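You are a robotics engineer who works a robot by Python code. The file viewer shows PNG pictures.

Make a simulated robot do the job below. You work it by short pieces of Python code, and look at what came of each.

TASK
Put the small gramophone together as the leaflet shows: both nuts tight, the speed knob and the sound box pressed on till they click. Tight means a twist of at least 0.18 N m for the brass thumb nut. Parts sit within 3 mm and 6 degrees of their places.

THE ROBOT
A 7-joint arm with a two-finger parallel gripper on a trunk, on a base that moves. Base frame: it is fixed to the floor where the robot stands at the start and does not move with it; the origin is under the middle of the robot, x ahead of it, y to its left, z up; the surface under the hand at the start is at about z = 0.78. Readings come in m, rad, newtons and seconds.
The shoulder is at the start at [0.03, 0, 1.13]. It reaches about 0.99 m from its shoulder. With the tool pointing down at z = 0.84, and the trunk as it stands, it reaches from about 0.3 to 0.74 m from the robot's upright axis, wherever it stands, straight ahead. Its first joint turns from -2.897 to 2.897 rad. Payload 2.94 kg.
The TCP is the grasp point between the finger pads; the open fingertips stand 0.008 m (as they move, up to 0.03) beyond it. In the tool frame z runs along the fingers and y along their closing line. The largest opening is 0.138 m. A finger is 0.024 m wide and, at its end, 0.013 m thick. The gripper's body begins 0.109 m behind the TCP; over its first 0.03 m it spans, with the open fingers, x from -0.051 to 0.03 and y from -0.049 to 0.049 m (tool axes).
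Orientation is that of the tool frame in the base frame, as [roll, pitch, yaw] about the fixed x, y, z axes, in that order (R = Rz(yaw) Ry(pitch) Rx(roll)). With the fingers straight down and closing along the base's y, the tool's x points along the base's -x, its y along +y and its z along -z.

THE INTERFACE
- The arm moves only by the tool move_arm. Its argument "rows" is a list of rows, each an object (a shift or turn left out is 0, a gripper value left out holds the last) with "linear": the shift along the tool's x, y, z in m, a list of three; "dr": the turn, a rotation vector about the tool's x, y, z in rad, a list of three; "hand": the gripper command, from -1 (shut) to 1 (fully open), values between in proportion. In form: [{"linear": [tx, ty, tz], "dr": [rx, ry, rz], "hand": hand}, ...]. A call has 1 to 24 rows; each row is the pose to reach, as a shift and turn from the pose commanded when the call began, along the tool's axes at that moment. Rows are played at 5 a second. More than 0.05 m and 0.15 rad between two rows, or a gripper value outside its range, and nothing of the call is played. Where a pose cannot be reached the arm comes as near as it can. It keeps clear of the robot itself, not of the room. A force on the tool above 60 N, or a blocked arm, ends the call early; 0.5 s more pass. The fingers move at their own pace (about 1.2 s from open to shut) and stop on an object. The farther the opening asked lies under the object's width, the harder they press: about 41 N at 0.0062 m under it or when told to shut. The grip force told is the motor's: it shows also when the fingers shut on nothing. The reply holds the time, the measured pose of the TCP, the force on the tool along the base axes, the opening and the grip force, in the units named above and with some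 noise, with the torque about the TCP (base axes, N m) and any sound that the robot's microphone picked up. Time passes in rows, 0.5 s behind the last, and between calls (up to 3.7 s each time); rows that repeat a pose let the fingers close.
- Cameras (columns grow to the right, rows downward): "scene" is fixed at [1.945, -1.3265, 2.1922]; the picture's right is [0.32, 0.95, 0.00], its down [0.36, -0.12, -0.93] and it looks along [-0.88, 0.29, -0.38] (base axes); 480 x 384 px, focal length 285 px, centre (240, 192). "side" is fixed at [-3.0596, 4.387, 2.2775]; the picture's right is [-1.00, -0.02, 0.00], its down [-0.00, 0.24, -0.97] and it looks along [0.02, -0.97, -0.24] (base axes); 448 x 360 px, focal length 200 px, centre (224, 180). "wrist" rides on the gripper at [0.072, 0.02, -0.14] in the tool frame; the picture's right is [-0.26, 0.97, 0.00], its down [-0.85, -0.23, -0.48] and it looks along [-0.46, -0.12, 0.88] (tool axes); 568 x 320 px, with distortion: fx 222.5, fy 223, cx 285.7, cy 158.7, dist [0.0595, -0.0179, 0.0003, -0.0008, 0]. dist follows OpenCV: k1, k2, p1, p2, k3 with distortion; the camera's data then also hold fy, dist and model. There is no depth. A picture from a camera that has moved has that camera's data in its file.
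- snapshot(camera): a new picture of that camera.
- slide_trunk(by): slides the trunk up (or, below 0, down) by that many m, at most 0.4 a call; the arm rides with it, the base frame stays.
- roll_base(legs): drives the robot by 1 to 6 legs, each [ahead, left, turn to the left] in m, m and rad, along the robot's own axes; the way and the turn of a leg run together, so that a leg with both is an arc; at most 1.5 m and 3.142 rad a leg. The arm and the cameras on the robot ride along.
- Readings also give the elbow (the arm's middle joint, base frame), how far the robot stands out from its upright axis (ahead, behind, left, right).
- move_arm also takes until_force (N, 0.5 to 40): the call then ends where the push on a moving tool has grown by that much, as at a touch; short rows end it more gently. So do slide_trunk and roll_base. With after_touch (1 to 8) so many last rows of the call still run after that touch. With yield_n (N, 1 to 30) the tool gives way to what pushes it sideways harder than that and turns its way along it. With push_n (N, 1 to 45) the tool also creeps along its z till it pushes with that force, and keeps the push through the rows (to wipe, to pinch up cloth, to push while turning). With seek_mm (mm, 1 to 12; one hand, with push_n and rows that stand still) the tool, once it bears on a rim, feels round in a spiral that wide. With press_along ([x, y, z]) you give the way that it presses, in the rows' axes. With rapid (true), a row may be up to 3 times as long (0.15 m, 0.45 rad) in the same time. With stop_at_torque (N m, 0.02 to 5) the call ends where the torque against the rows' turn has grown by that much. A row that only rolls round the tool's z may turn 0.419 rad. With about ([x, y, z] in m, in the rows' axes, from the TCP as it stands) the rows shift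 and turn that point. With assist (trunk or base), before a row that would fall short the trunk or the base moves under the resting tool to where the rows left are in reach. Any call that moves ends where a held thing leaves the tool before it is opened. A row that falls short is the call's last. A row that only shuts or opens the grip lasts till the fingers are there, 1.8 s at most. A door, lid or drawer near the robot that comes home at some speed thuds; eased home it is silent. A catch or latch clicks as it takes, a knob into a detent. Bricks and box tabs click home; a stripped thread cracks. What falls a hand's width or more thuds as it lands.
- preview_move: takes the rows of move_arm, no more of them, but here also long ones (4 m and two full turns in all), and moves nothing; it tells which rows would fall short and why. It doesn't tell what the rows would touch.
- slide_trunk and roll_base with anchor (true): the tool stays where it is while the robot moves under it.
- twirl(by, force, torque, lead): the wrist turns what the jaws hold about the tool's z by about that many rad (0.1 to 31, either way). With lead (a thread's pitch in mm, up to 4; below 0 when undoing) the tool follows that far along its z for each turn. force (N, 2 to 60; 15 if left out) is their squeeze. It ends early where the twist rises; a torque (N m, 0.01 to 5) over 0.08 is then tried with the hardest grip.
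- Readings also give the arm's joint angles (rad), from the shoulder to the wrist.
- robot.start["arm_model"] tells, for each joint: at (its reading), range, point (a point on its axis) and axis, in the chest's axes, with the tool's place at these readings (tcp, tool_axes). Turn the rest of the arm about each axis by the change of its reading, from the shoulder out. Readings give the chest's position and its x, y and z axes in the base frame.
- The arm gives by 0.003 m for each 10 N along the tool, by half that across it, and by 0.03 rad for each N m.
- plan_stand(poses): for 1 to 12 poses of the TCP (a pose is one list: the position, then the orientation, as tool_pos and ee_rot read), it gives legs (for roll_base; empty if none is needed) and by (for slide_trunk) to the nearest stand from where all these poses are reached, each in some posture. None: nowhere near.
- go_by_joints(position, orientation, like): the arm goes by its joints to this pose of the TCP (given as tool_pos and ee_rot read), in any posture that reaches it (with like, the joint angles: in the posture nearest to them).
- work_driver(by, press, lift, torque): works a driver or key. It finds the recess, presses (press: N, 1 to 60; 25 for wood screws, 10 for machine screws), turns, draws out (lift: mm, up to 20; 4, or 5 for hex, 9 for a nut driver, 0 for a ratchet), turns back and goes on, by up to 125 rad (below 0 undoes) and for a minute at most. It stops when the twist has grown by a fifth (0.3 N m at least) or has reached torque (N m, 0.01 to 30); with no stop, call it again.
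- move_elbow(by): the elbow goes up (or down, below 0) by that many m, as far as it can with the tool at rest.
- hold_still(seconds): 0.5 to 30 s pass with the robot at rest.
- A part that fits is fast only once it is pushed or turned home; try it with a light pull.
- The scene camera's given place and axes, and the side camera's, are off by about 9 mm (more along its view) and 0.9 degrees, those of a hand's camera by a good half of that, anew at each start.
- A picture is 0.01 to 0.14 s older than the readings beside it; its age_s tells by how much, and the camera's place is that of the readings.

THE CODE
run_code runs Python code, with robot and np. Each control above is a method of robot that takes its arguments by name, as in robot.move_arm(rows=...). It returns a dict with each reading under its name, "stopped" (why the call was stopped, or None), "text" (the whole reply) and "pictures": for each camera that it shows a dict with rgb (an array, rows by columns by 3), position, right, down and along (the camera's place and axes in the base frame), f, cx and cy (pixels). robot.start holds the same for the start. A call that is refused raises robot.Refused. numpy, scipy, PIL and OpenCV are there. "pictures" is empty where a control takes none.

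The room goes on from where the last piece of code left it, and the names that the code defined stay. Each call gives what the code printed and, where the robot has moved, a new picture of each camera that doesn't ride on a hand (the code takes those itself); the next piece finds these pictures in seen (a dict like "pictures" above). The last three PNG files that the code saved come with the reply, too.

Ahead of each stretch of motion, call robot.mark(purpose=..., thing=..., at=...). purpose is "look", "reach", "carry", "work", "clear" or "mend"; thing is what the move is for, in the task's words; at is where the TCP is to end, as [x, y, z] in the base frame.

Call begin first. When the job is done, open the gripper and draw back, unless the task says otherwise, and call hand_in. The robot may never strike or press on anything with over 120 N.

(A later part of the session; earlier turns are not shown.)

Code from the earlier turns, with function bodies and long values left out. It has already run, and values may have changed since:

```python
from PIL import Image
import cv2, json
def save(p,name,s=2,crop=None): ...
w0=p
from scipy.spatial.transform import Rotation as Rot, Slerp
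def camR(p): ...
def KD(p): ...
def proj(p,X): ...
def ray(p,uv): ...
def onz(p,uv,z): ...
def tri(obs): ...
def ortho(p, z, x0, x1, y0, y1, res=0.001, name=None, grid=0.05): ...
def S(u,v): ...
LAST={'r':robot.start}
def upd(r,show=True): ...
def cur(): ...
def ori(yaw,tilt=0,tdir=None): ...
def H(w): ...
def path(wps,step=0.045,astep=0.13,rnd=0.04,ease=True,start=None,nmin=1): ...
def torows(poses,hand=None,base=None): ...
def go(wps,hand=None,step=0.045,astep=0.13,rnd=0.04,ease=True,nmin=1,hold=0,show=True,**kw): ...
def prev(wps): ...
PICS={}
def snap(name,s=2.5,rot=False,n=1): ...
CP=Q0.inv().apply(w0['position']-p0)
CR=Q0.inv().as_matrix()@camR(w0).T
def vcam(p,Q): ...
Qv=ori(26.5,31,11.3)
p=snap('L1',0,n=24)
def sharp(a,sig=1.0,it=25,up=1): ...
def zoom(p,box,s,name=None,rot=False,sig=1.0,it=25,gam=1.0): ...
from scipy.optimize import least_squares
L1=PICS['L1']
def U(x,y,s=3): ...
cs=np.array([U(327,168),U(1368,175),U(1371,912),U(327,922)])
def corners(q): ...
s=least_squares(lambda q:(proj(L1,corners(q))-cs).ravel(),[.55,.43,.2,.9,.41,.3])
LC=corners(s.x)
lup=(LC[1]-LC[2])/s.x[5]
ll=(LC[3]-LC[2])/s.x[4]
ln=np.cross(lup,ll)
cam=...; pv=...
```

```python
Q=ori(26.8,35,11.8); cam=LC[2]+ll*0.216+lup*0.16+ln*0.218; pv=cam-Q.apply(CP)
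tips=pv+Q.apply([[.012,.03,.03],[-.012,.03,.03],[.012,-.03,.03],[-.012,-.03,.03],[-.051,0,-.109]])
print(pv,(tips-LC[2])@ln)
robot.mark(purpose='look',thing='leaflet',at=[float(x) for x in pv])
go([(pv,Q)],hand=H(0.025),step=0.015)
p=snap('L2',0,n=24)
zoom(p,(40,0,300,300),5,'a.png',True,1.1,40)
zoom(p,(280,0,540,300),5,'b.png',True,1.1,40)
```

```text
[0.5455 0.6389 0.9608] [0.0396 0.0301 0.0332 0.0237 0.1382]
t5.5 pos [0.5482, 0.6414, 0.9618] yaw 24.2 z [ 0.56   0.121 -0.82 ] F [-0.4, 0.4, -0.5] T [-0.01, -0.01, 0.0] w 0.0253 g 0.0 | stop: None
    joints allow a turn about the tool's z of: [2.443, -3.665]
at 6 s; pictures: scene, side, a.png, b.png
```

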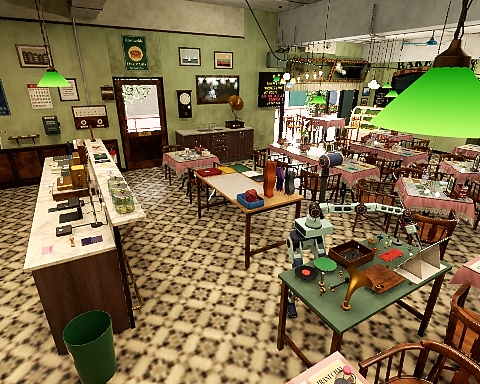

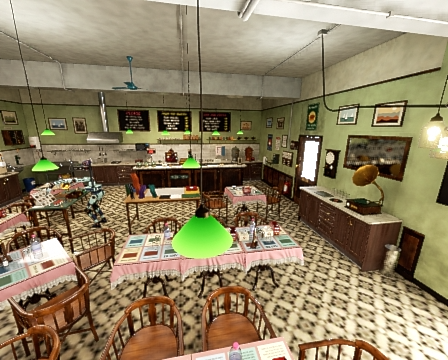

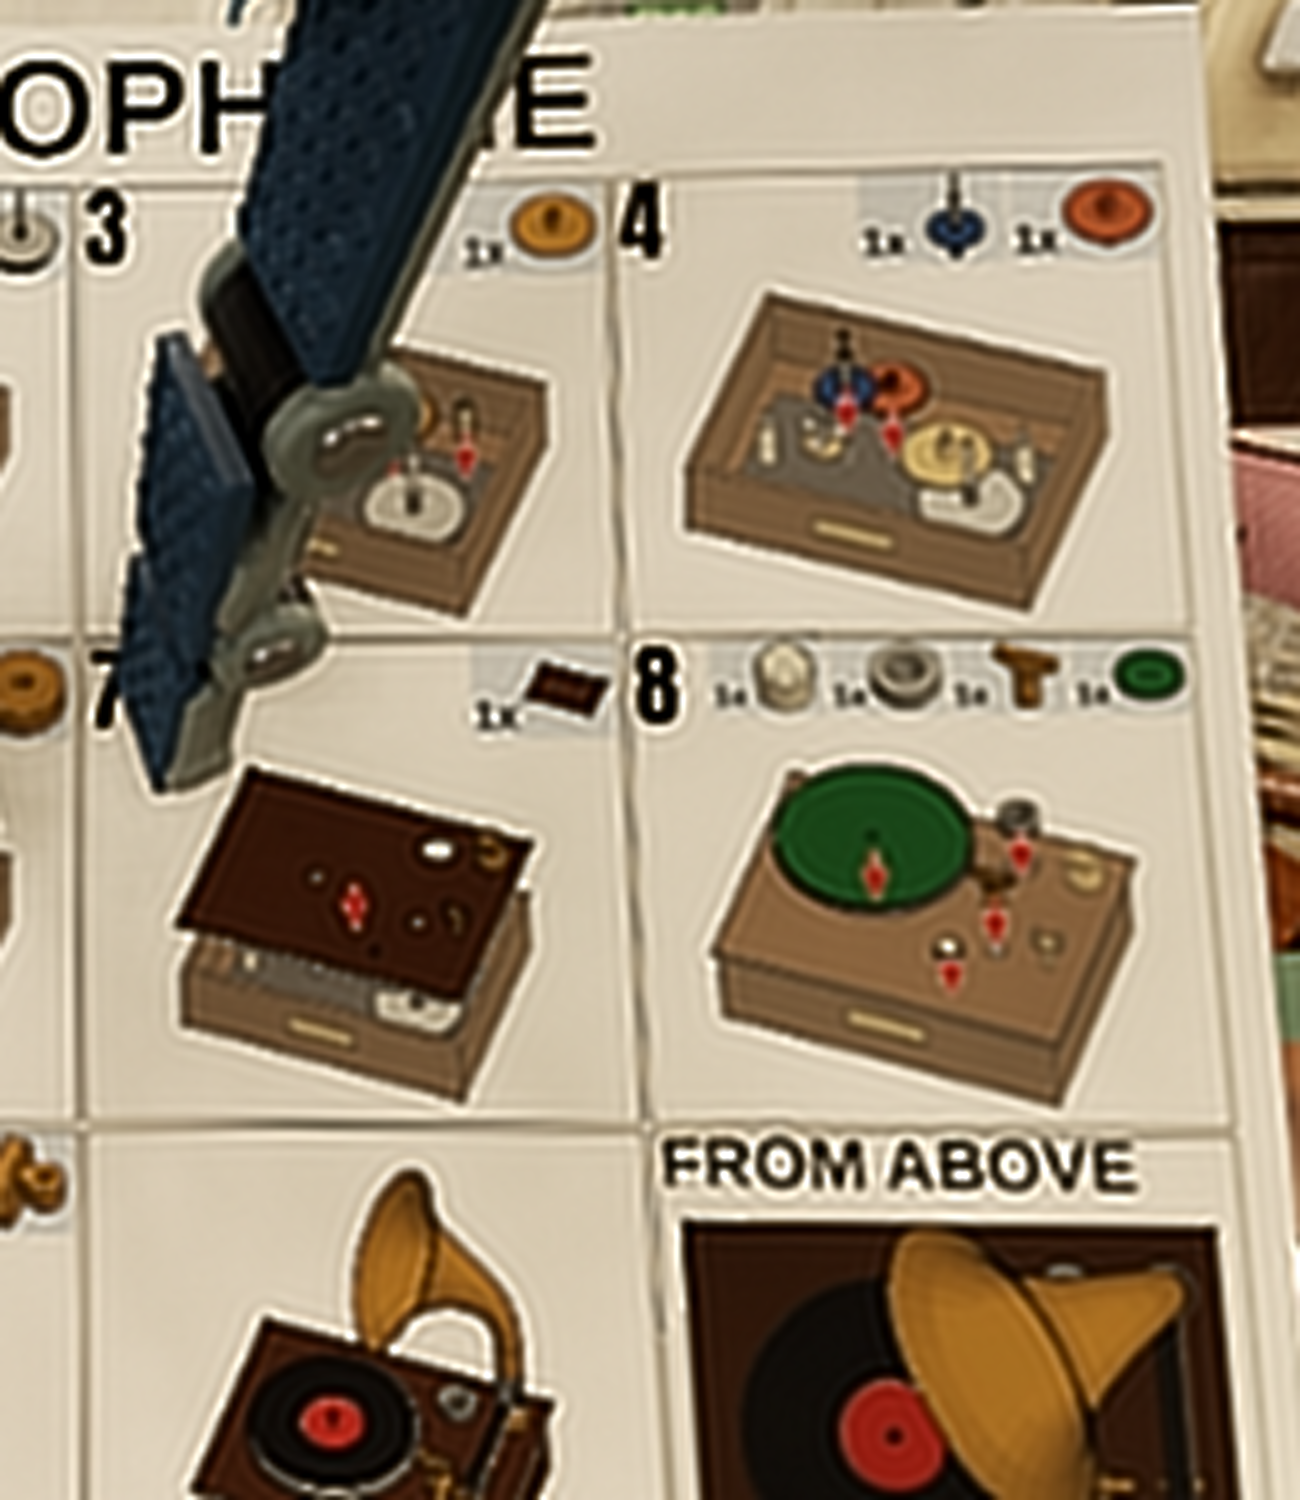

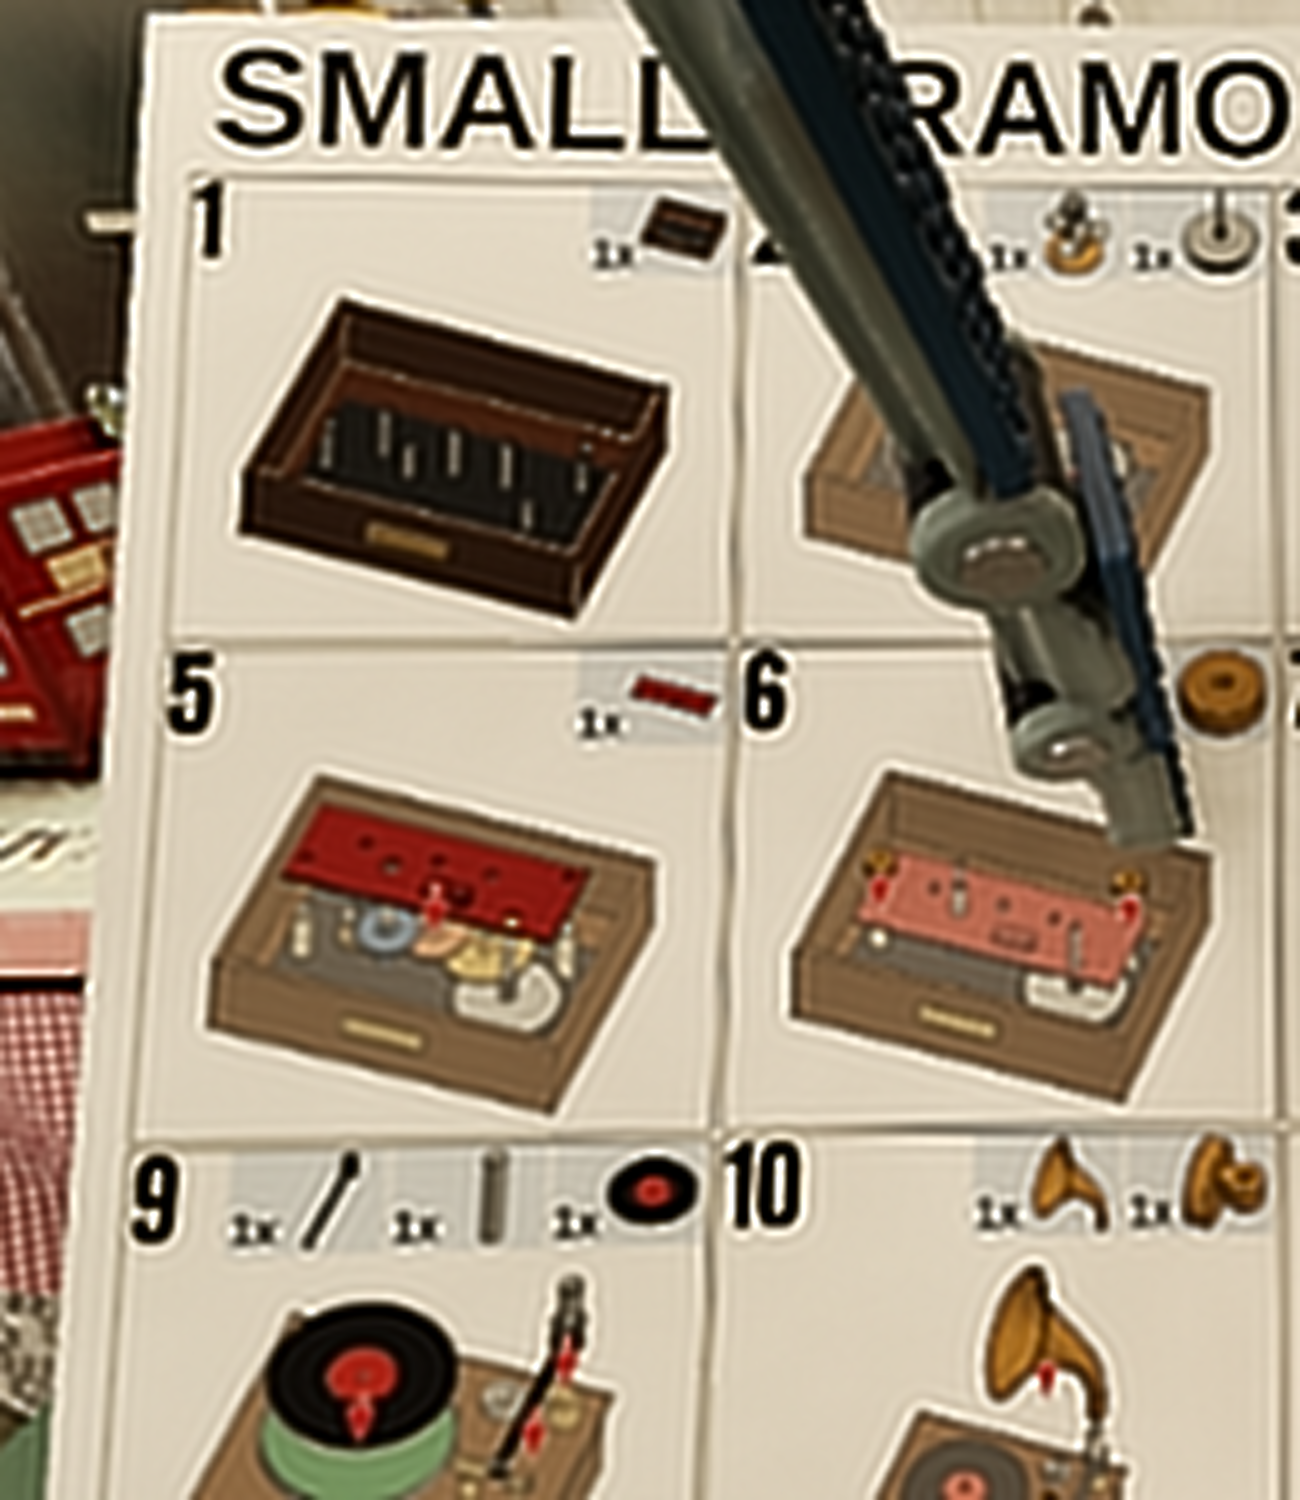

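```python
rs=[robot.snapshot(camera='wrist') for i in range(8)]
print(rs[0].keys())
print(np.array([np.r_[r['pictures']['wrist']['position'],r['pictures']['wrist']['along'],r['pictures']['wrist']['right']] for r in rs]))
p0,Q0=cur()
for k in ('L1','L2','w0'):
    p=PICS[k]; a,Q=p['tcp']; print(k,Q.inv().apply(p['position']-a),(Rot.from_matrix(CR).inv()*Q.inv()*Rot.from_matrix(camR(p).T)).as_rotvec())
L2=PICS['L2']
def panel(p,c,r,res=0.00018):
    # c: column 0..3, r: row 0..2 from the top
    ls=0.4328-0.011-c*0.1028-np.arange(0,0.105,res); hs=0.274-r*0.0885-np.arange(0,0.092,res)
    G=LC[2]+hs[:,None,None]*lup+ls[None,:,None]*ll
    uv=np.nan_to_num(proj(p,G),nan=-100).astype(np.float32)
    a=sharp(p['f32'],1.05,40)
    return np.clip(cv2.remap(a,uv[...,0],uv[...,1],cv2.INTER_LANCZOS4),0,255).astype(np.uint8)
im=np.vstack([np.hstack([panel(L2,0,0),panel(L1,1,0),panel(L1,2,0)]),np.hstack([panel(L2,3,0),panel(L2,0,1),panel(L2,1,1)])])
Image.fromarray(im).save('a.png')
```

```text
dict_keys(['stopped', 'text', 'taken', 'pictures'])
[[ 0.408   0.6105  1.033   0.8759  0.1831 -0.4465 -0.2015  0.9795  0.0065]
 [ 0.408   0.6105  1.033   0.8759  0.1831 -0.4465 -0.2015  0.9795  0.0065]
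 [ 0.408   0.6105  1.033   0.8759  0.1831 -0.4465 -0.2015  0.9795  0.0065]
 [ 0.408   0.6105  1.033   0.8759  0.1831 -0.4465 -0.2015  0.9795  0.0065]
 [ 0.408   0.6105  1.033   0.8759  0.1831 -0.4465 -0.2015  0.9795  0.0065]
 [ 0.408   0.6105  1.033   0.8759  0.1831 -0.4465 -0.2015  0.9795  0.0065]
 [ 0.408   0.6105  1.033   0.8759  0.1831 -0.4465 -0.2015  0.9795  0.0065]
 [ 0.408   0.6105  1.033   0.8759  0.1831 -0.4465 -0.2015  0.9795  0.0065]]
L1 [ 0.0711  0.019  -0.1407] [-0.0016 -0.0006 -0.0012]
L2 [ 0.0745  0.0188 -0.1406] [-0.0039 -0.0006  0.0008]
w0 [ 0.0728  0.0179 -0.1406] [ 0. -0. -0.]
at 6 s; pictures: a.png
```

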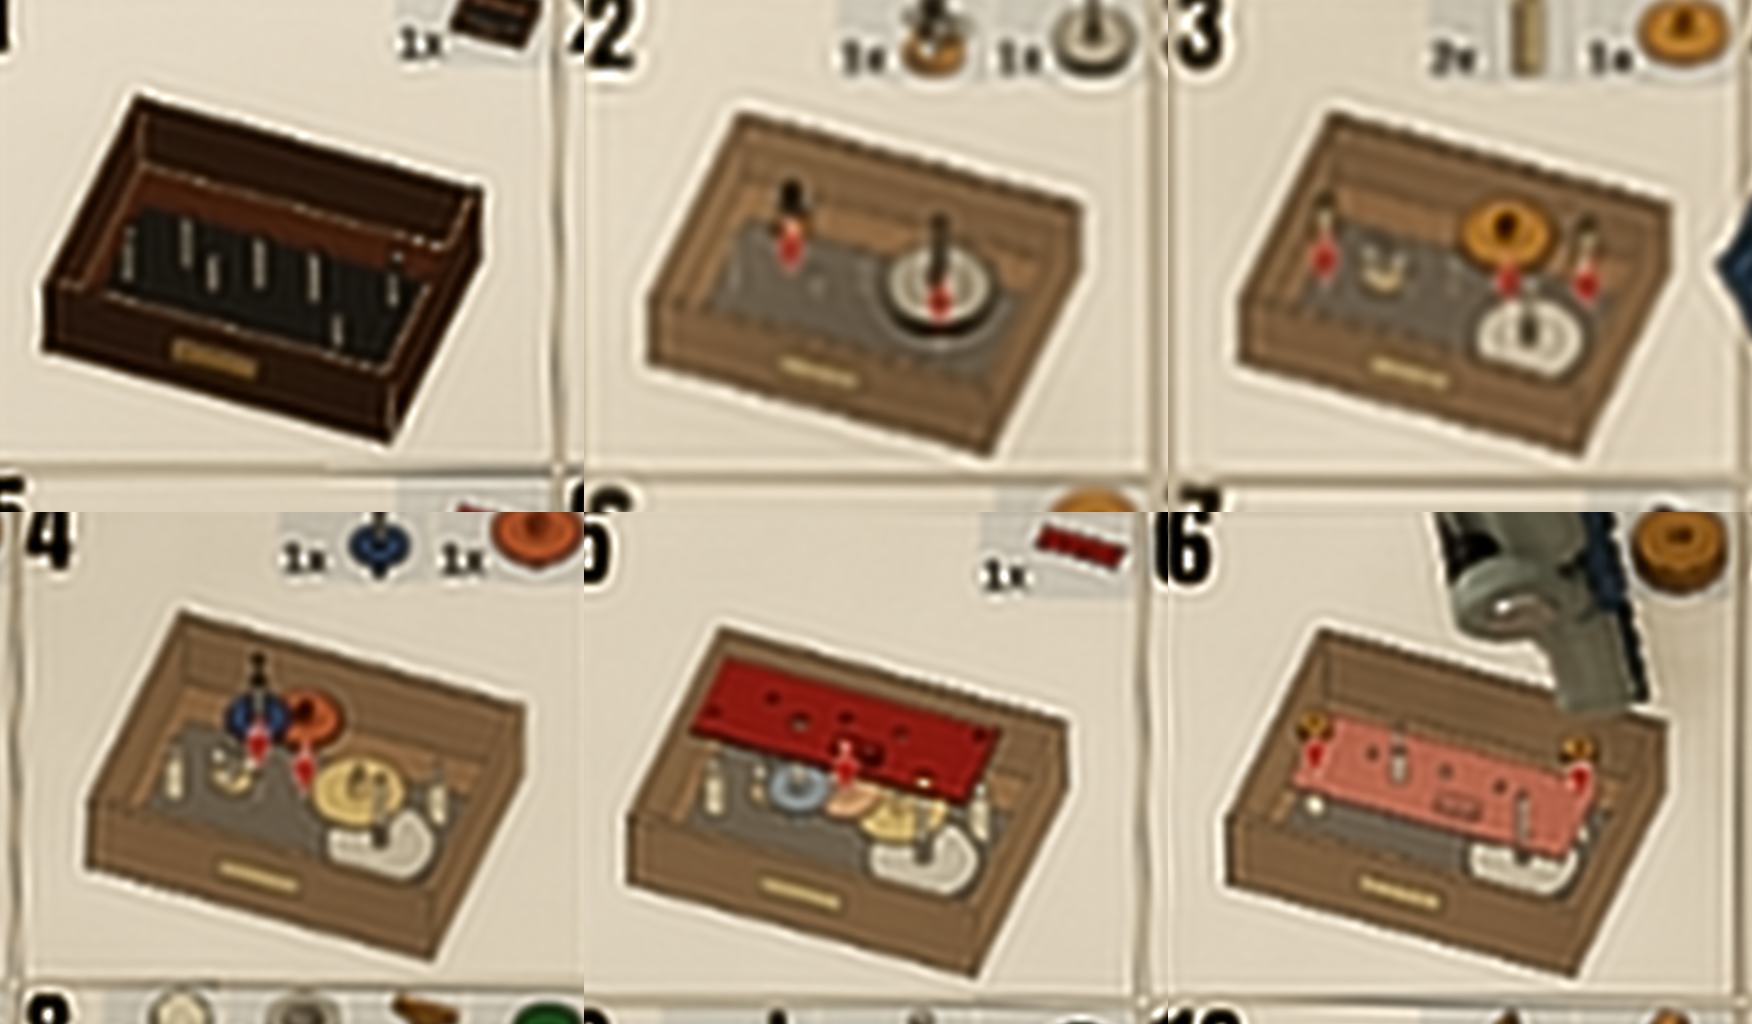

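```python
TH=11.5
RT=Rot.from_euler('z',TH,degrees=True)
def T(a,l,z): return RT.apply([a,l,z])
def iT(p): return RT.inv().apply(np.asarray(p,float))
def tori(yaw,tilt=0,tdir=None): return ori(yaw+TH,tilt,None if tdir is None else tdir+TH)
def mark(purpose,thing,at): robot.mark(purpose=purpose,thing=thing,at=[round(float(x),4) for x in at])
def tortho(p,z,a0,a1,l0,l1,res=0.0005,name=None,grid=0.02,sig=1.0,gam=0.8,pts=None):
    xs=np.arange(a1,a0,-res);ys=np.arange(l1,l0,-res)
    G=np.stack(list(np.meshgrid(xs,ys,indexing='ij'))+[np.full((len(xs),len(ys)),z)],-1)@RT.as_matrix().T
    uv=np.nan_to_num(proj(p,G),nan=-100).astype(np.float32)
    a=p.get('f32',p['rgb']).astype(np.float32)
    if sig: a=sharp(a,sig,20)
    im=np.clip(cv2.remap(a,uv[...,0],uv[...,1],cv2.INTER_CUBIC),0,255)
    im=np.ascontiguousarray((255*(im/255)**gam).astype(np.uint8))
    if grid:
        for x in np.arange(np.ceil(a0/grid)*grid,a1,grid):
            i=int(round((a1-x)/res)); cv2.putText(im,'%.0f'%(x*1000),(2,i+4),0,0.45,(255,255,255),1)
            for y in np.arange(np.ceil(l0/grid)*grid,l1,grid):
                j=int(round((l1-y)/res)); cv2.drawMarker(im,(j,i),(0,255,255),cv2.MARKER_CROSS,5,1)
        for y in np.arange(np.ceil(l0/grid)*grid,l1,grid):
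            j=int(round((l1-y)/res)); cv2.putText(im,'%.0f'%(y*1000),(j-14,12),0,0.45,(255,255,255),1)
    for q in (pts or []):
        cv2.circle(im,(int(round((l1-q[1])/res)),int(round((a1-q[0])/res))),max(int(round((q[2] if len(q)>2 else 0.001)/res)),1),(255,0,255),1)
    if name: Image.fromarray(im).save(name)
    return im
pB=T(0.335,0.43,0.985)
mark('look','governor and the other motor parts',pB)
go([(pB,tori(15))],hand=H(0.04))
p=snap('B',0,n=12)
zoom(p,(0,0,568,320),3,'a.png',True,1.0,20,0.8)
a,Q=p['tcp']; print(Q.inv().apply(p['position']-a))
```

```text
t8.0 pos [0.2425, 0.4859, 0.9826] yaw 26.7 z [ 0.009 -0.001 -1.   ] F [0.9, 0.9, -0.2] T [0.02, 0.0, -0.04] w 0.0402 g 0.1 | stop: None
    joints allow a turn about the tool's z of: [2.793, -4.363]
[ 0.0731  0.019  -0.1408]
at 8 s; pictures: scene, side, a.png
```

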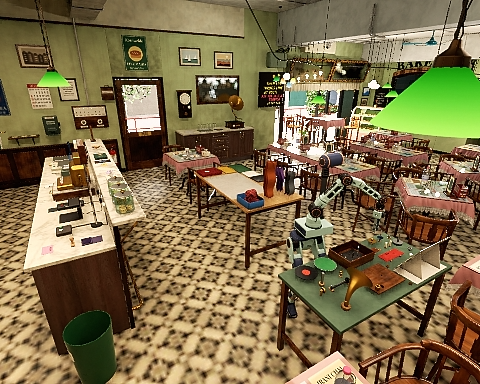

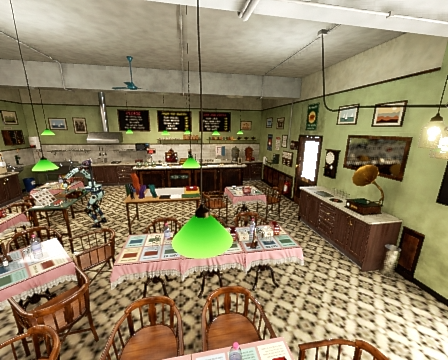

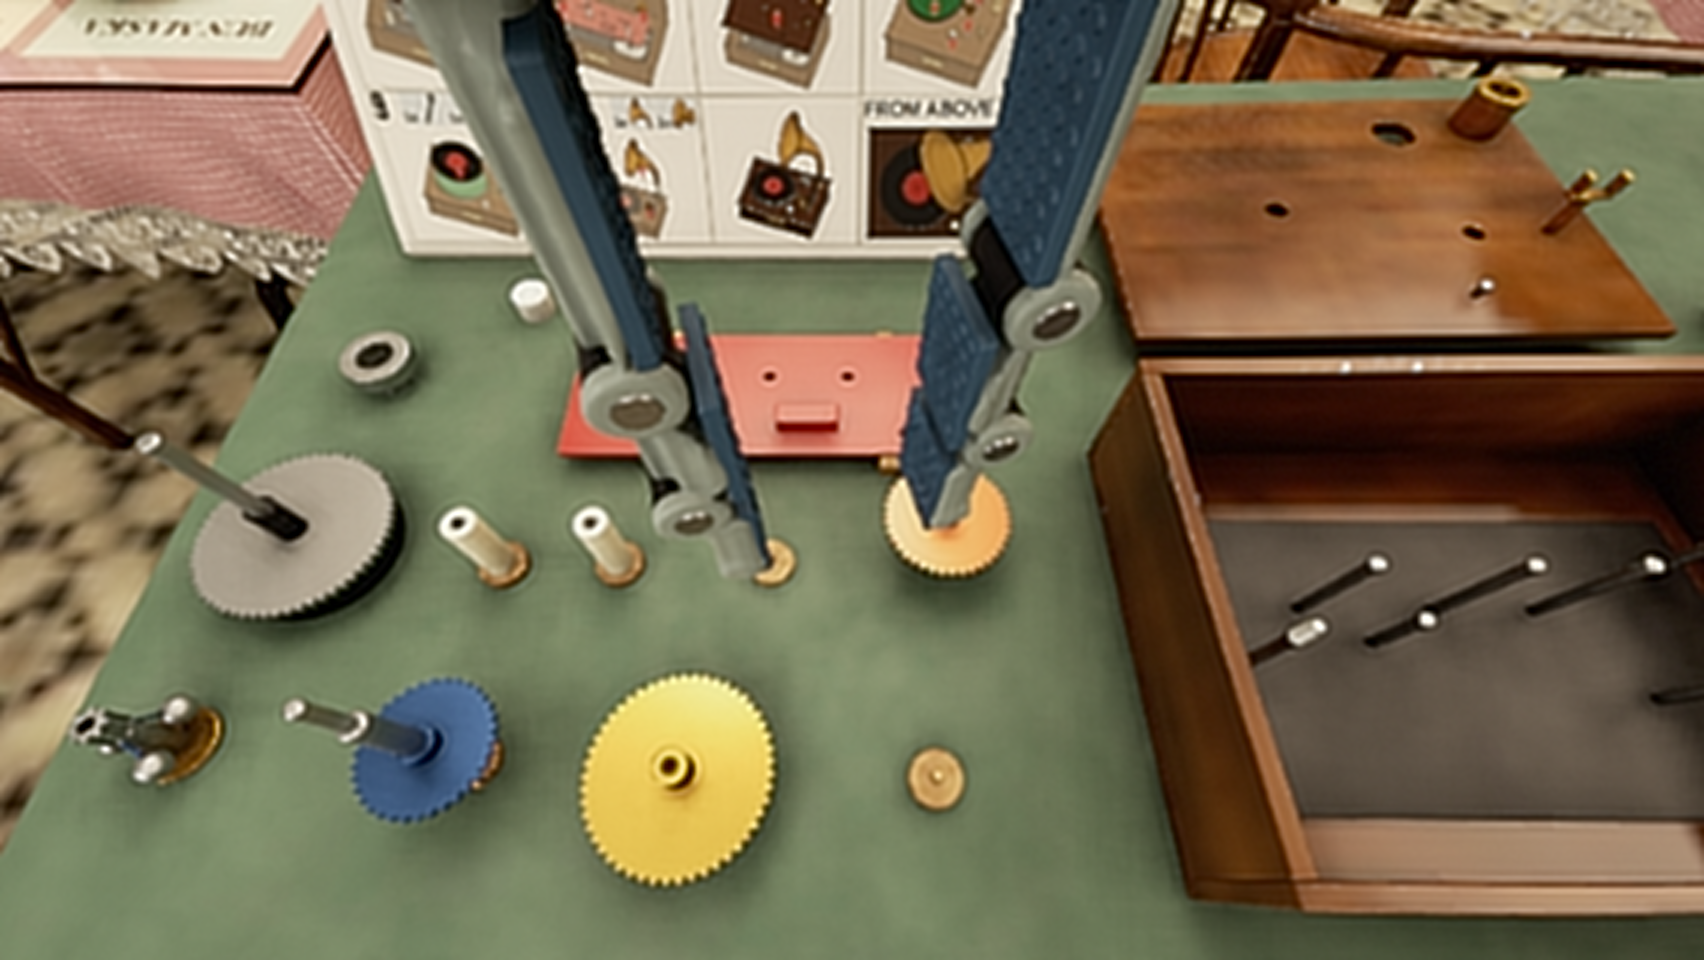

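```python
B=PICS['B']
tortho(B,0.78,0.22,0.68,0.0,0.78,0.0005,'a.png')
r0=LAST['r']; print(r0['robot x, y, heading'],r0['stands out'],r0['chest position'],r0['joint angles'])
sc=robot.snapshot(camera='scene')['pictures']['scene']
acc=np.mean([robot.snapshot(camera='scene')['pictures']['scene']['rgb'].astype(np.float32) for i in range(6)],0)
sc=dict(sc,f32=acc); zoom(sc,(265,200,465,384),6,'b.png',False,0,0,0.7)
```

```text
[-0.0026, -0.0022, 0.002] [0.295, 0.283, 0.542, 0.283] [0.0012, -0.0006, 1.1294] [-1.192, 0.553, -0.04, 1.599, 0.016, 0.986, 0.682]
at 8 s; pictures: a.png, b.png
```

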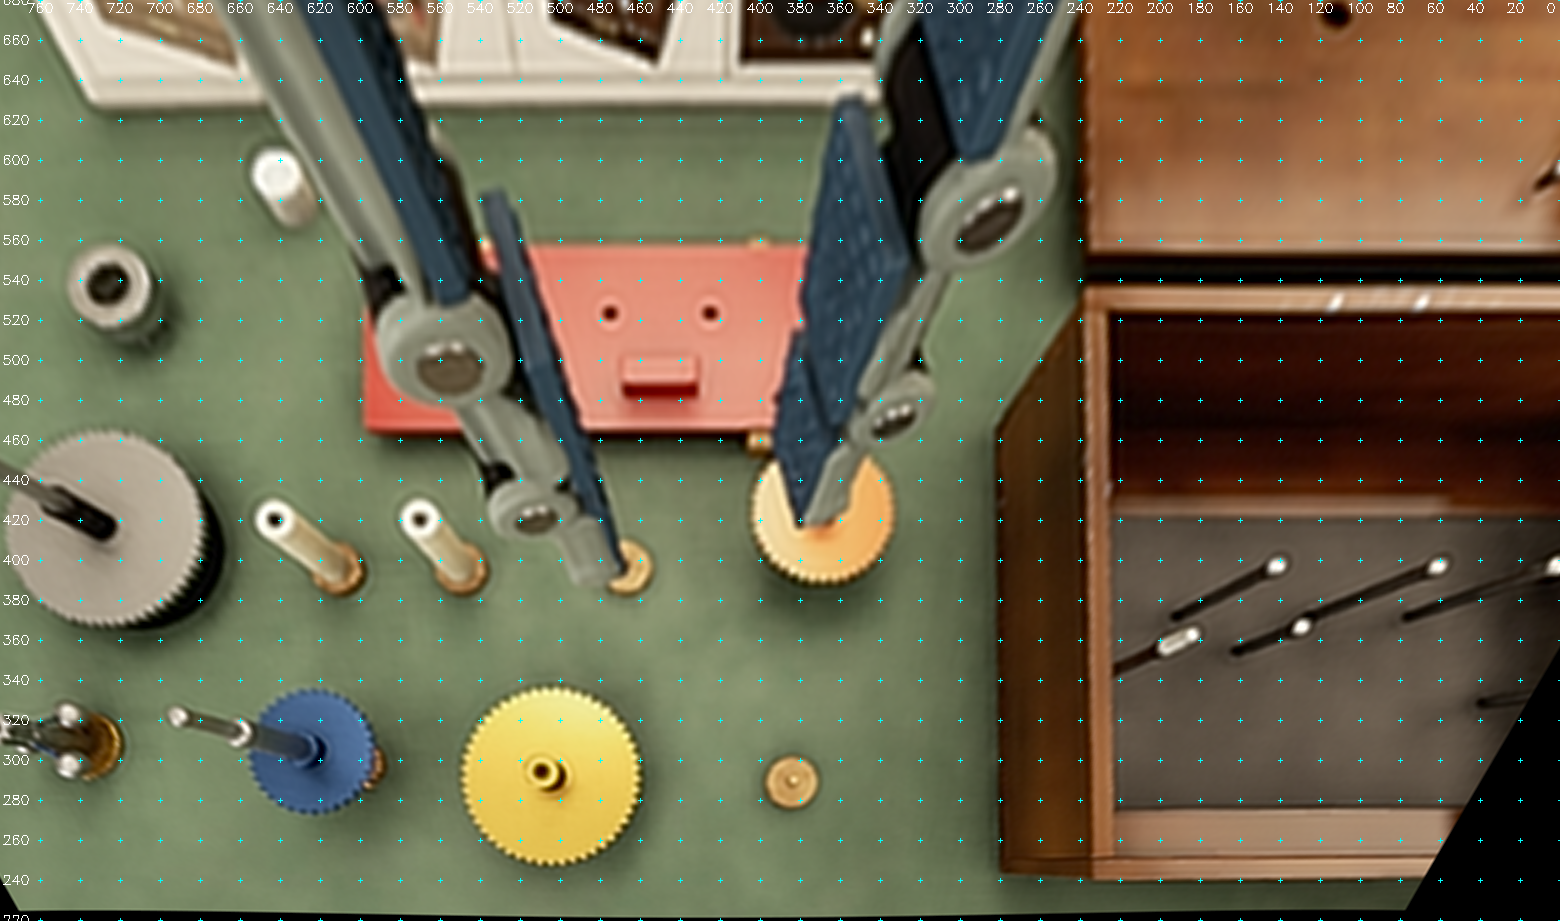

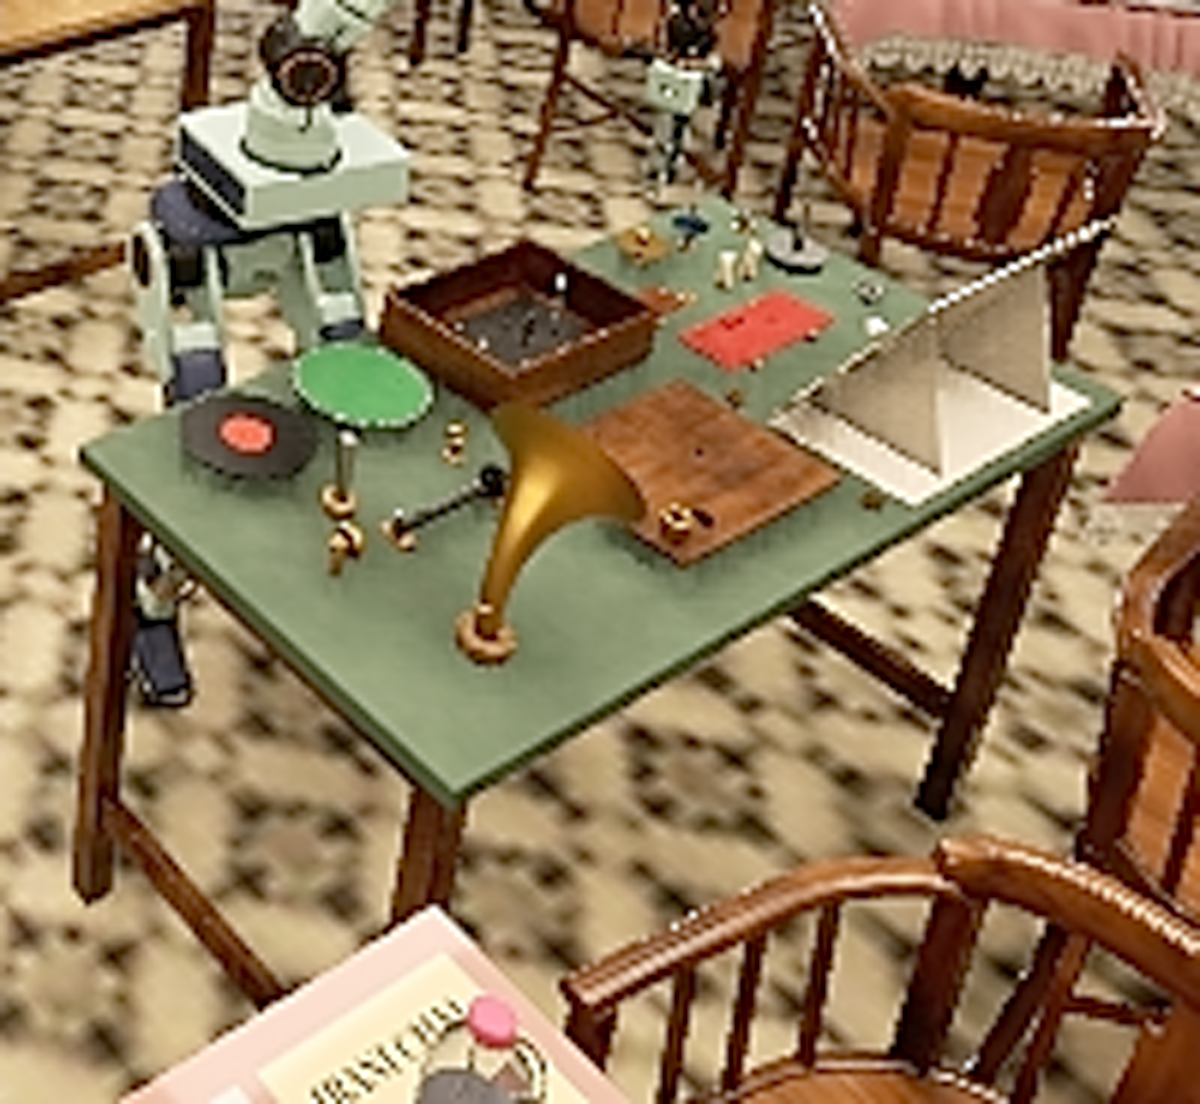

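```python
mark('reach','governor',cur()[0])
r=upd(robot.roll_base(legs=[[-0.03,0.30,0.2]],anchor=True))
print(r['robot x, y, heading'],r['joint angles'],r['chest position'])
p=snap('B2',0,n=4)
a,Q=p['tcp']; print(Q.inv().apply(p['position']-a),p['position']-B['position'])
zoom(B,(470,40,568,130),10,'b.png',True,1.0,30,0.8)
# consistency of pictures after the base move
g1=cv2.cvtColor(tortho(B,0.78,0.25,0.45,0.45,0.65,grid=0),cv2.COLOR_RGB2GRAY).astype(np.float32)
g2=cv2.cvtColor(tortho(p,0.78,0.25,0.45,0.45,0.65,grid=0),cv2.COLOR_RGB2GRAY).astype(np.float32)
print(cv2.phaseCorrelate(g1,g2))
```

```text
t14.5 pos [0.2417, 0.4815, 0.9833] yaw 27.1 z [ 0.005 -0.003 -1.   ] F [0.1, 0.0, 1.1] T [0.0, 0.01, -0.01] w 0.0402 g 0.1 | stop: None
[-0.0574, 0.2913, 0.201] [-0.654, 0.087, -0.264, 2.302, 0.024, 0.754, 0.106] [-0.059, 0.2899, 1.1304]
[ 0.072   0.0188 -0.1394] [ 0.001  -0.0043 -0.0003]
((0.43154654965329087, -3.4389412791838367), 0.6645611800670623)
at 15 s; pictures: scene, side, b.png
```

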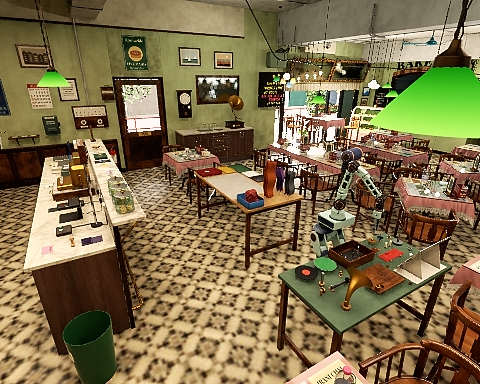

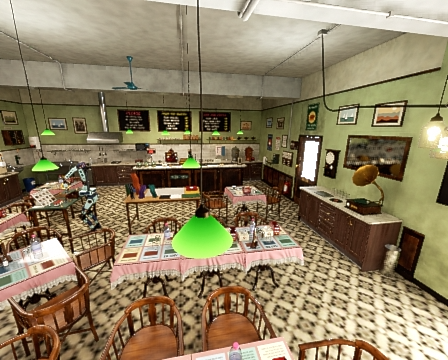

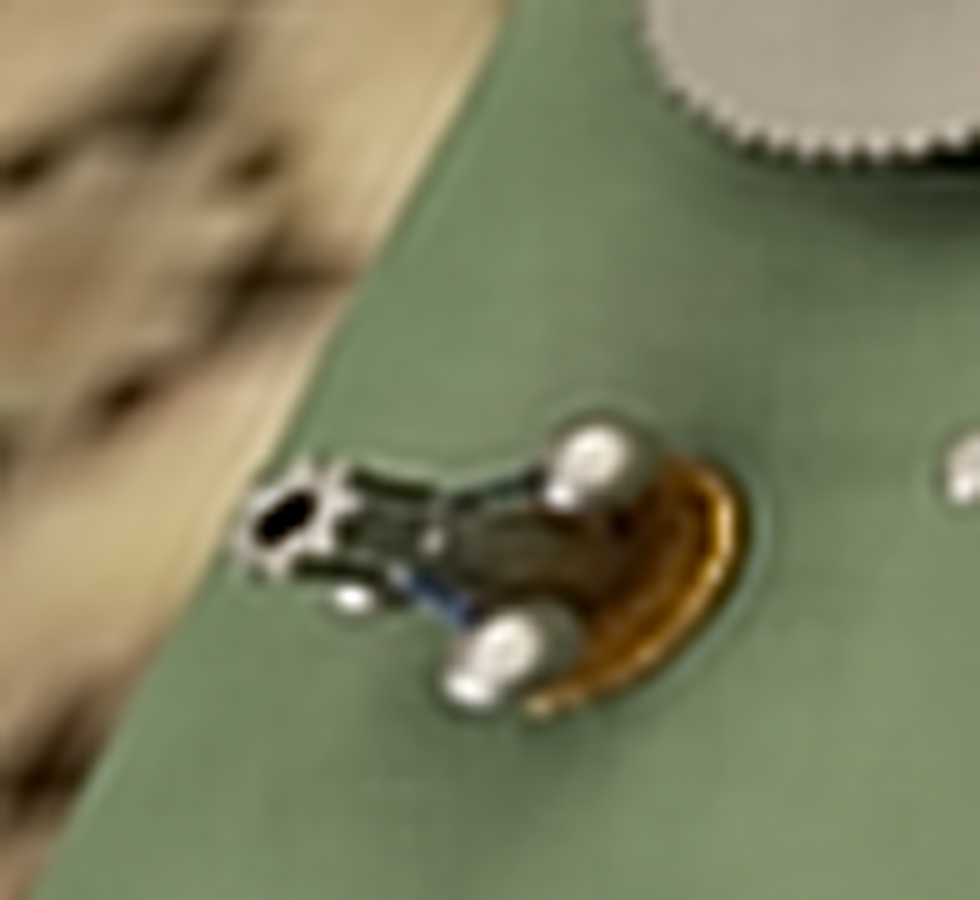

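```python
r=robot.hold_still(seconds=0.5); p2=robot.snapshot(camera='wrist')['pictures']['wrist']
print(r['text']); print(LAST['r']['tool_pos'],LAST['r']['ee_rot'])
print(p2['position'],p['position'],p2['along'],p['along'],p2['right'],p['right'])
LAST['r']=r
g3=cv2.cvtColor(tortho(dict(p,f32=p2['rgb'].astype(np.float32)),0.78,0.25,0.45,0.45,0.65,grid=0),cv2.COLOR_RGB2GRAY).astype(np.float32)
print(cv2.phaseCorrelate(g2,g3))
def Z(x,y,box,s,rot=True):
    u=(x+.5)/s-.5; v=(y+.5)/s-.5
    return (box[2]-1-u,box[3]-1-v) if rot else (box[0]+u,box[1]+v)
bx=(470,40,568,130)
for z in (0.78,0.79): print(iT(onz(B,Z(640,590,bx,10),z)))
for z in (0.82,0.83,0.84,0.85): print(iT(onz(B,Z(282,517,bx,10),z)))
```

```text
t: 15.0
tool_pos: [0.2415, 0.4818, 0.9833]
ee_rot: [-3.137, 0.003, -2.668]
ft_force: [-0.5, 0.4, 0.1]
mean force: [-0.09, 0.12, -0.19]
torque: [-0.01, 0.02, 0.02]
gripper_width: 0.0402
grip_force: 0.1
joint angles: [-0.654, 0.087, -0.264, 2.3, 0.024, 0.754, 0.106]
elbow: [0.0183, 0.3376, 1.486]
trunk travel left (down, up): [-0.35, 0.104]
robot x, y, heading: [-0.0574, 0.2913, 0.201]
stands out: [0.387, 0.283, 0.283, 0.283]
chest position: [-0.0591, 0.29, 1.1304]
chest axes: [[0.979, 0.204, 0.0], [-0.204, 0.979, 0.0], [0.0, 0.0, 1.0]]
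[0.2417, 0.4815, 0.9833] [-3.137, 0.003, -2.668]
[0.1683 0.4661 1.1224] [0.1684 0.4658 1.1224] [ 0.4695  0.0951 -0.8778] [ 0.4696  0.0952 -0.8778] [-0.2059  0.9786 -0.0041] [-0.2055  0.9786 -0.0038]
((0.22272420809906635, -0.26233796462003056), 0.7939725437164307)
[0.3059 0.7306 0.78  ]
[0.3045 0.7217 0.79  ]
[0.3093 0.7426 0.82  ]
[0.3075 0.7322 0.83  ]
[0.3058 0.7217 0.84  ]
[0.3041 0.7113 0.85  ]
at 15 s; pictures: scene, side
```

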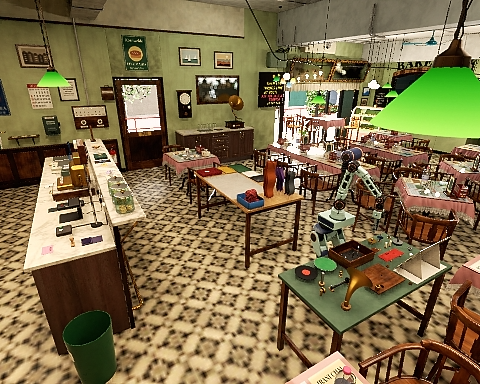

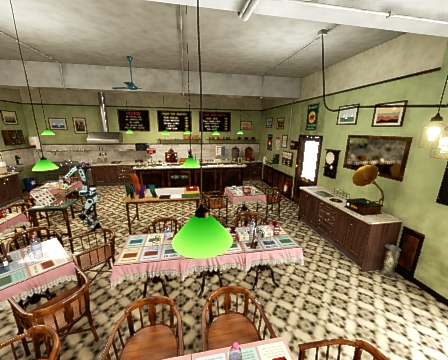

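```python
def gzoom(p,box,s,sig=1.0,it=20,gam=0.7,step=10,pts=None,name=None):
    """upright (camera) orientation with pixel ticks; pixel centre u is at (u-box[0]+.5)*s"""
    im=np.ascontiguousarray(zoom(p,box,s,None,False,sig,it,gam))
    for u in range(int(np.ceil(box[0]/step)*step),box[2],step):
        x=int((u-box[0]+.5)*s); cv2.line(im,(x,0),(x,6),(255,255,0),1); cv2.putText(im,str(u),(x-12,18),0,0.4,(255,255,0),1)
        for v in range(int(np.ceil(box[1]/step)*step),box[3],step):
            cv2.circle(im,(x,int((v-box[1]+.5)*s)),1,(0,255,255),-1)
    for v in range(int(np.ceil(box[1]/step)*step),box[3],step):
        y=int((v-box[1]+.5)*s); cv2.putText(im,str(v),(2,y+4),0,0.4,(255,255,0),1)
    for q in (pts if pts is not None else []):
        if np.all(np.isfinite(q)): cv2.circle(im,(int(round((q[0]-box[0]+.5)*s)),int(round((q[1]-box[1]+.5)*s))),2,(255,0,255),-1)
    if name: Image.fromarray(im).save(name)
    return im
CP=np.array([0.0724,0.0190,-0.1403])
def tcam(cp=None,cr=None):
    cr=CR if cr is None else cr
    return dict(w0,position=CP if cp is None else cp,right=cr[:,0],down=cr[:,1],along=cr[:,2])
def tipc(w,z): return np.array([[x,y*w/2,z] for y in(-1,1) for x in (-.012,.012)])
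a=gzoom(L1,(160,150,230,220),8,pts=proj(tcam(),tipc(.138,.008)))
b=gzoom(L1,(370,105,440,175),8,pts=proj(tcam(),tipc(.138,.008)))
c=gzoom(L2,(240,115,340,185),8,pts=proj(tcam(),tipc(.0253,.03)))
d=gzoom(B,(240,115,340,185),8,pts=proj(tcam(),tipc(.0402,.03)))
Image.fromarray(np.vstack([np.hstack([a,c]),np.hstack([b,d])])).save('a.png')
```

```text
at 15 s; pictures: a.png
```

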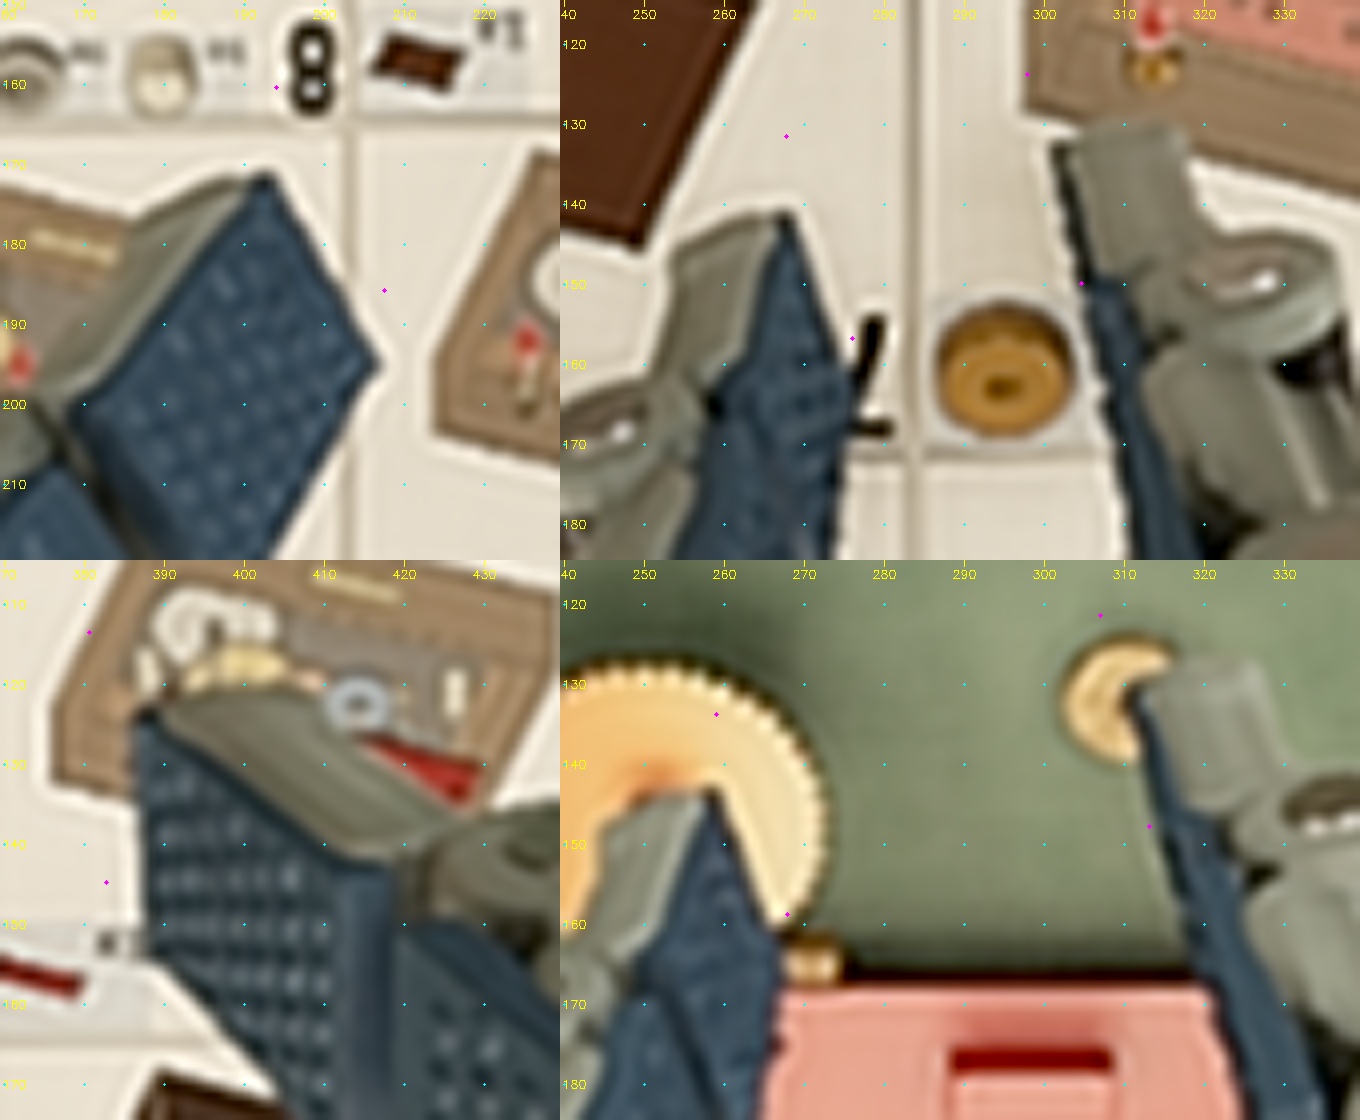

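```python
from scipy.sparse import lil_matrix
# nominal mount = mean over pictures of (camera pose relative to TCP reading)
def nominal():
    cps=[];crs=[]
    for p in PICS.values():
        a,Q=p['tcp']; raw=p.get('raw',p)
        cps.append(Q.inv().apply(raw['position']-a)); crs.append(Q.inv()*Rot.from_matrix(camR(raw).T))
    return np.mean(cps,0),Rot.concatenate(crs).mean()
FO=[(.1378,-1,1,(193.2,171.0),.6),(.1378,-1,-1,(207.0,195.0),.6),(.1378,1,1,(386.3,123.0),.6),(.1378,1,-1,(387.3,154.0),.8),
    (.0253,-1,1,(268.2,141.0),.6),(.0253,-1,-1,(276.5,166),1.5),(.0253,1,1,(300.8,132.5),.6),
    (.0402,-1,1,(259.0,143.0),.6),(.0402,-1,-1,(267.5,168),1.5),(.0402,1,1,(310.5,130),.8)]
OBS={}   # name -> {picture: (u,v)}
PRI={}   # name -> known table-frame z
CAL={'d':np.zeros(6),'f':np.array([.03,.012,0.]),'X':{},'dp':{}}
def handpose(p):
    """TCP pose: mean of the TCP reading and of what the camera's data give"""
    if 'raw' not in p: p['raw']={k:np.array(p[k]) for k in('position','right','down','along')}
    a,Q=p['tcp']; Qc=Rot.from_matrix(camR(p['raw']).T)*CAL['nr'].inv(); ac=p['raw']['position']-Qc.apply(CAL['np'])
    k=CAL.get('k',0.5)
    return a*(1-k)+ac*k,Rot.concatenate([Q,Qc]).mean([1-k+1e-9,k])
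def setcam(p,hp,d,dp):
    a=hp[0]+dp[:3]; Q=Rot.from_rotvec(dp[3:])*hp[1]
    M=(Q*Rot.from_rotvec(d[3:])*CAL['nr']).as_matrix()
    p.update(position=a+Q.apply(CAL['np']+d[:3]),right=M[:,0],down=M[:,1],along=M[:,2],hand=(a,Q)); return p
def toolcam(d=None):
    return setcam({k:w0[k] for k in('f','fy','cx','cy','dist')},(np.zeros(3),Rot.identity()),CAL['d'] if d is None else d,np.zeros(6))
def fres(d,f):
    c=toolcam(d)
    X=np.array([[sx*f[1],sy*(w/2+f[2]),0.008 if w>.13 else f[0]-(0.0 if w<.03 else 0.0003)] for w,sy,sx,_,_ in FO])
    return ((proj(c,X)-np.array([o[3] for o in FO]))/np.array([o[4] for o in FO])[:,None]).ravel()
CAL['np'],CAL['nr']=nominal(); print(CAL['np'])
def pri(d,f): return np.r_[d[:3]/.004,d[3:]/.007,(f-[.03,.012,0])/[.002,.001,.0005]]
s=least_squares(lambda q:np.r_[fres(q[:6],q[6:]),pri(q[:6],q[6:])],np.r_[CAL['d'],CAL['f']],x_scale=0.001)
print(s.x*1000,s.fun.round(1),np.sqrt(np.diag(np.linalg.inv(s.jac.T@s.jac)))*1000)
CAL['d'],CAL['f']=s.x[:6],s.x[6:]
def apply_cal():
    for k,p in PICS.items(): setcam(p,handpose(p),CAL['d'],CAL['dp'].get(k,np.zeros(6)))
apply_cal()
for z in (0.78,0.79): print(iT(onz(B,Z(640,590,bx,10),z)))
for z in (0.82,0.83,0.84,0.85): print(iT(onz(B,Z(282,517,bx,10),z)))
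```

```text
[ 0.0727  0.0187 -0.1404]
[ 4.2874  0.2549  6.709  -0.4542  1.5952  0.8433 29.0183 11.7431  0.6433] [ 0.  -0.7 -0.3  0.5 -0.6  0.1  0.6 -0.3  0.1 -0.4  0.1 -0.3 -0.   0.1  0.5  0.3  0.4 -0.2 -0.4  0.4  1.1  0.1  1.7 -0.1  0.2  0.1 -0.5 -0.3  1.3] [1.0386 1.172  0.9539 5.8417 6.4949 3.7916 0.8482 0.2268 0.2766]
[0.3009 0.7231 0.78  ]
[0.2995 0.7143 0.79  ]
[0.3041 0.734  0.82  ]
[0.3024 0.7236 0.83  ]
[0.3007 0.7132 0.84  ]
[0.299  0.7028 0.85  ]
at 15 s; pictures: none, as the robot has not moved
```

```python
def hp():
    """present TCP pose in the table frame"""
    return iT(cur()[0])
def shot(name,n=8):
    p=snap(name,0,n=n); setcam(p,handpose(p),CAL['d'],np.zeros(6)); return p
def around(p,X,hw,s,name=None,pts=None,**k):
    c=proj(p,T(*X)); hw=(hw,hw) if np.isscalar(hw) else hw
    u0=int(np.clip(round(c[0])-hw[0],0,568-2*hw[0])); v0=int(np.clip(round(c[1])-hw[1],0,320-2*hw[1]))
    P=None if pts is None else proj(p,np.array([T(*q) for q in pts]))
    return gzoom(p,(u0,v0,u0+2*hw[0],v0+2*hw[1]),s,name=name,pts=P,**k)
g=T(0.301,0.714,0.905)
mark('reach','governor',T(0.301,0.714,0.858))
go([(T(0.31,0.66,0.95),tori(5)),(g,tori(0))],hand=H(0.034))
G1=shot('G1')
gzoom(G1,(0,0,568,320),3,step=20,name='a.png')
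around(G1,(0.301,0.714,0.83),45,10,'b.png');
```

```text
t17.1 pos [0.1555, 0.7585, 0.9034] yaw 11.8 z [ 0.002 -0.008 -1.   ] F [0.4, -0.5, -0.5] T [0.02, -0.03, 0.01] w 0.0341 g 0.0 | stop: None
    joints allow a turn about the tool's z of: [2.793, -4.712]
at 17 s; pictures: scene, side, a.png, b.png
```

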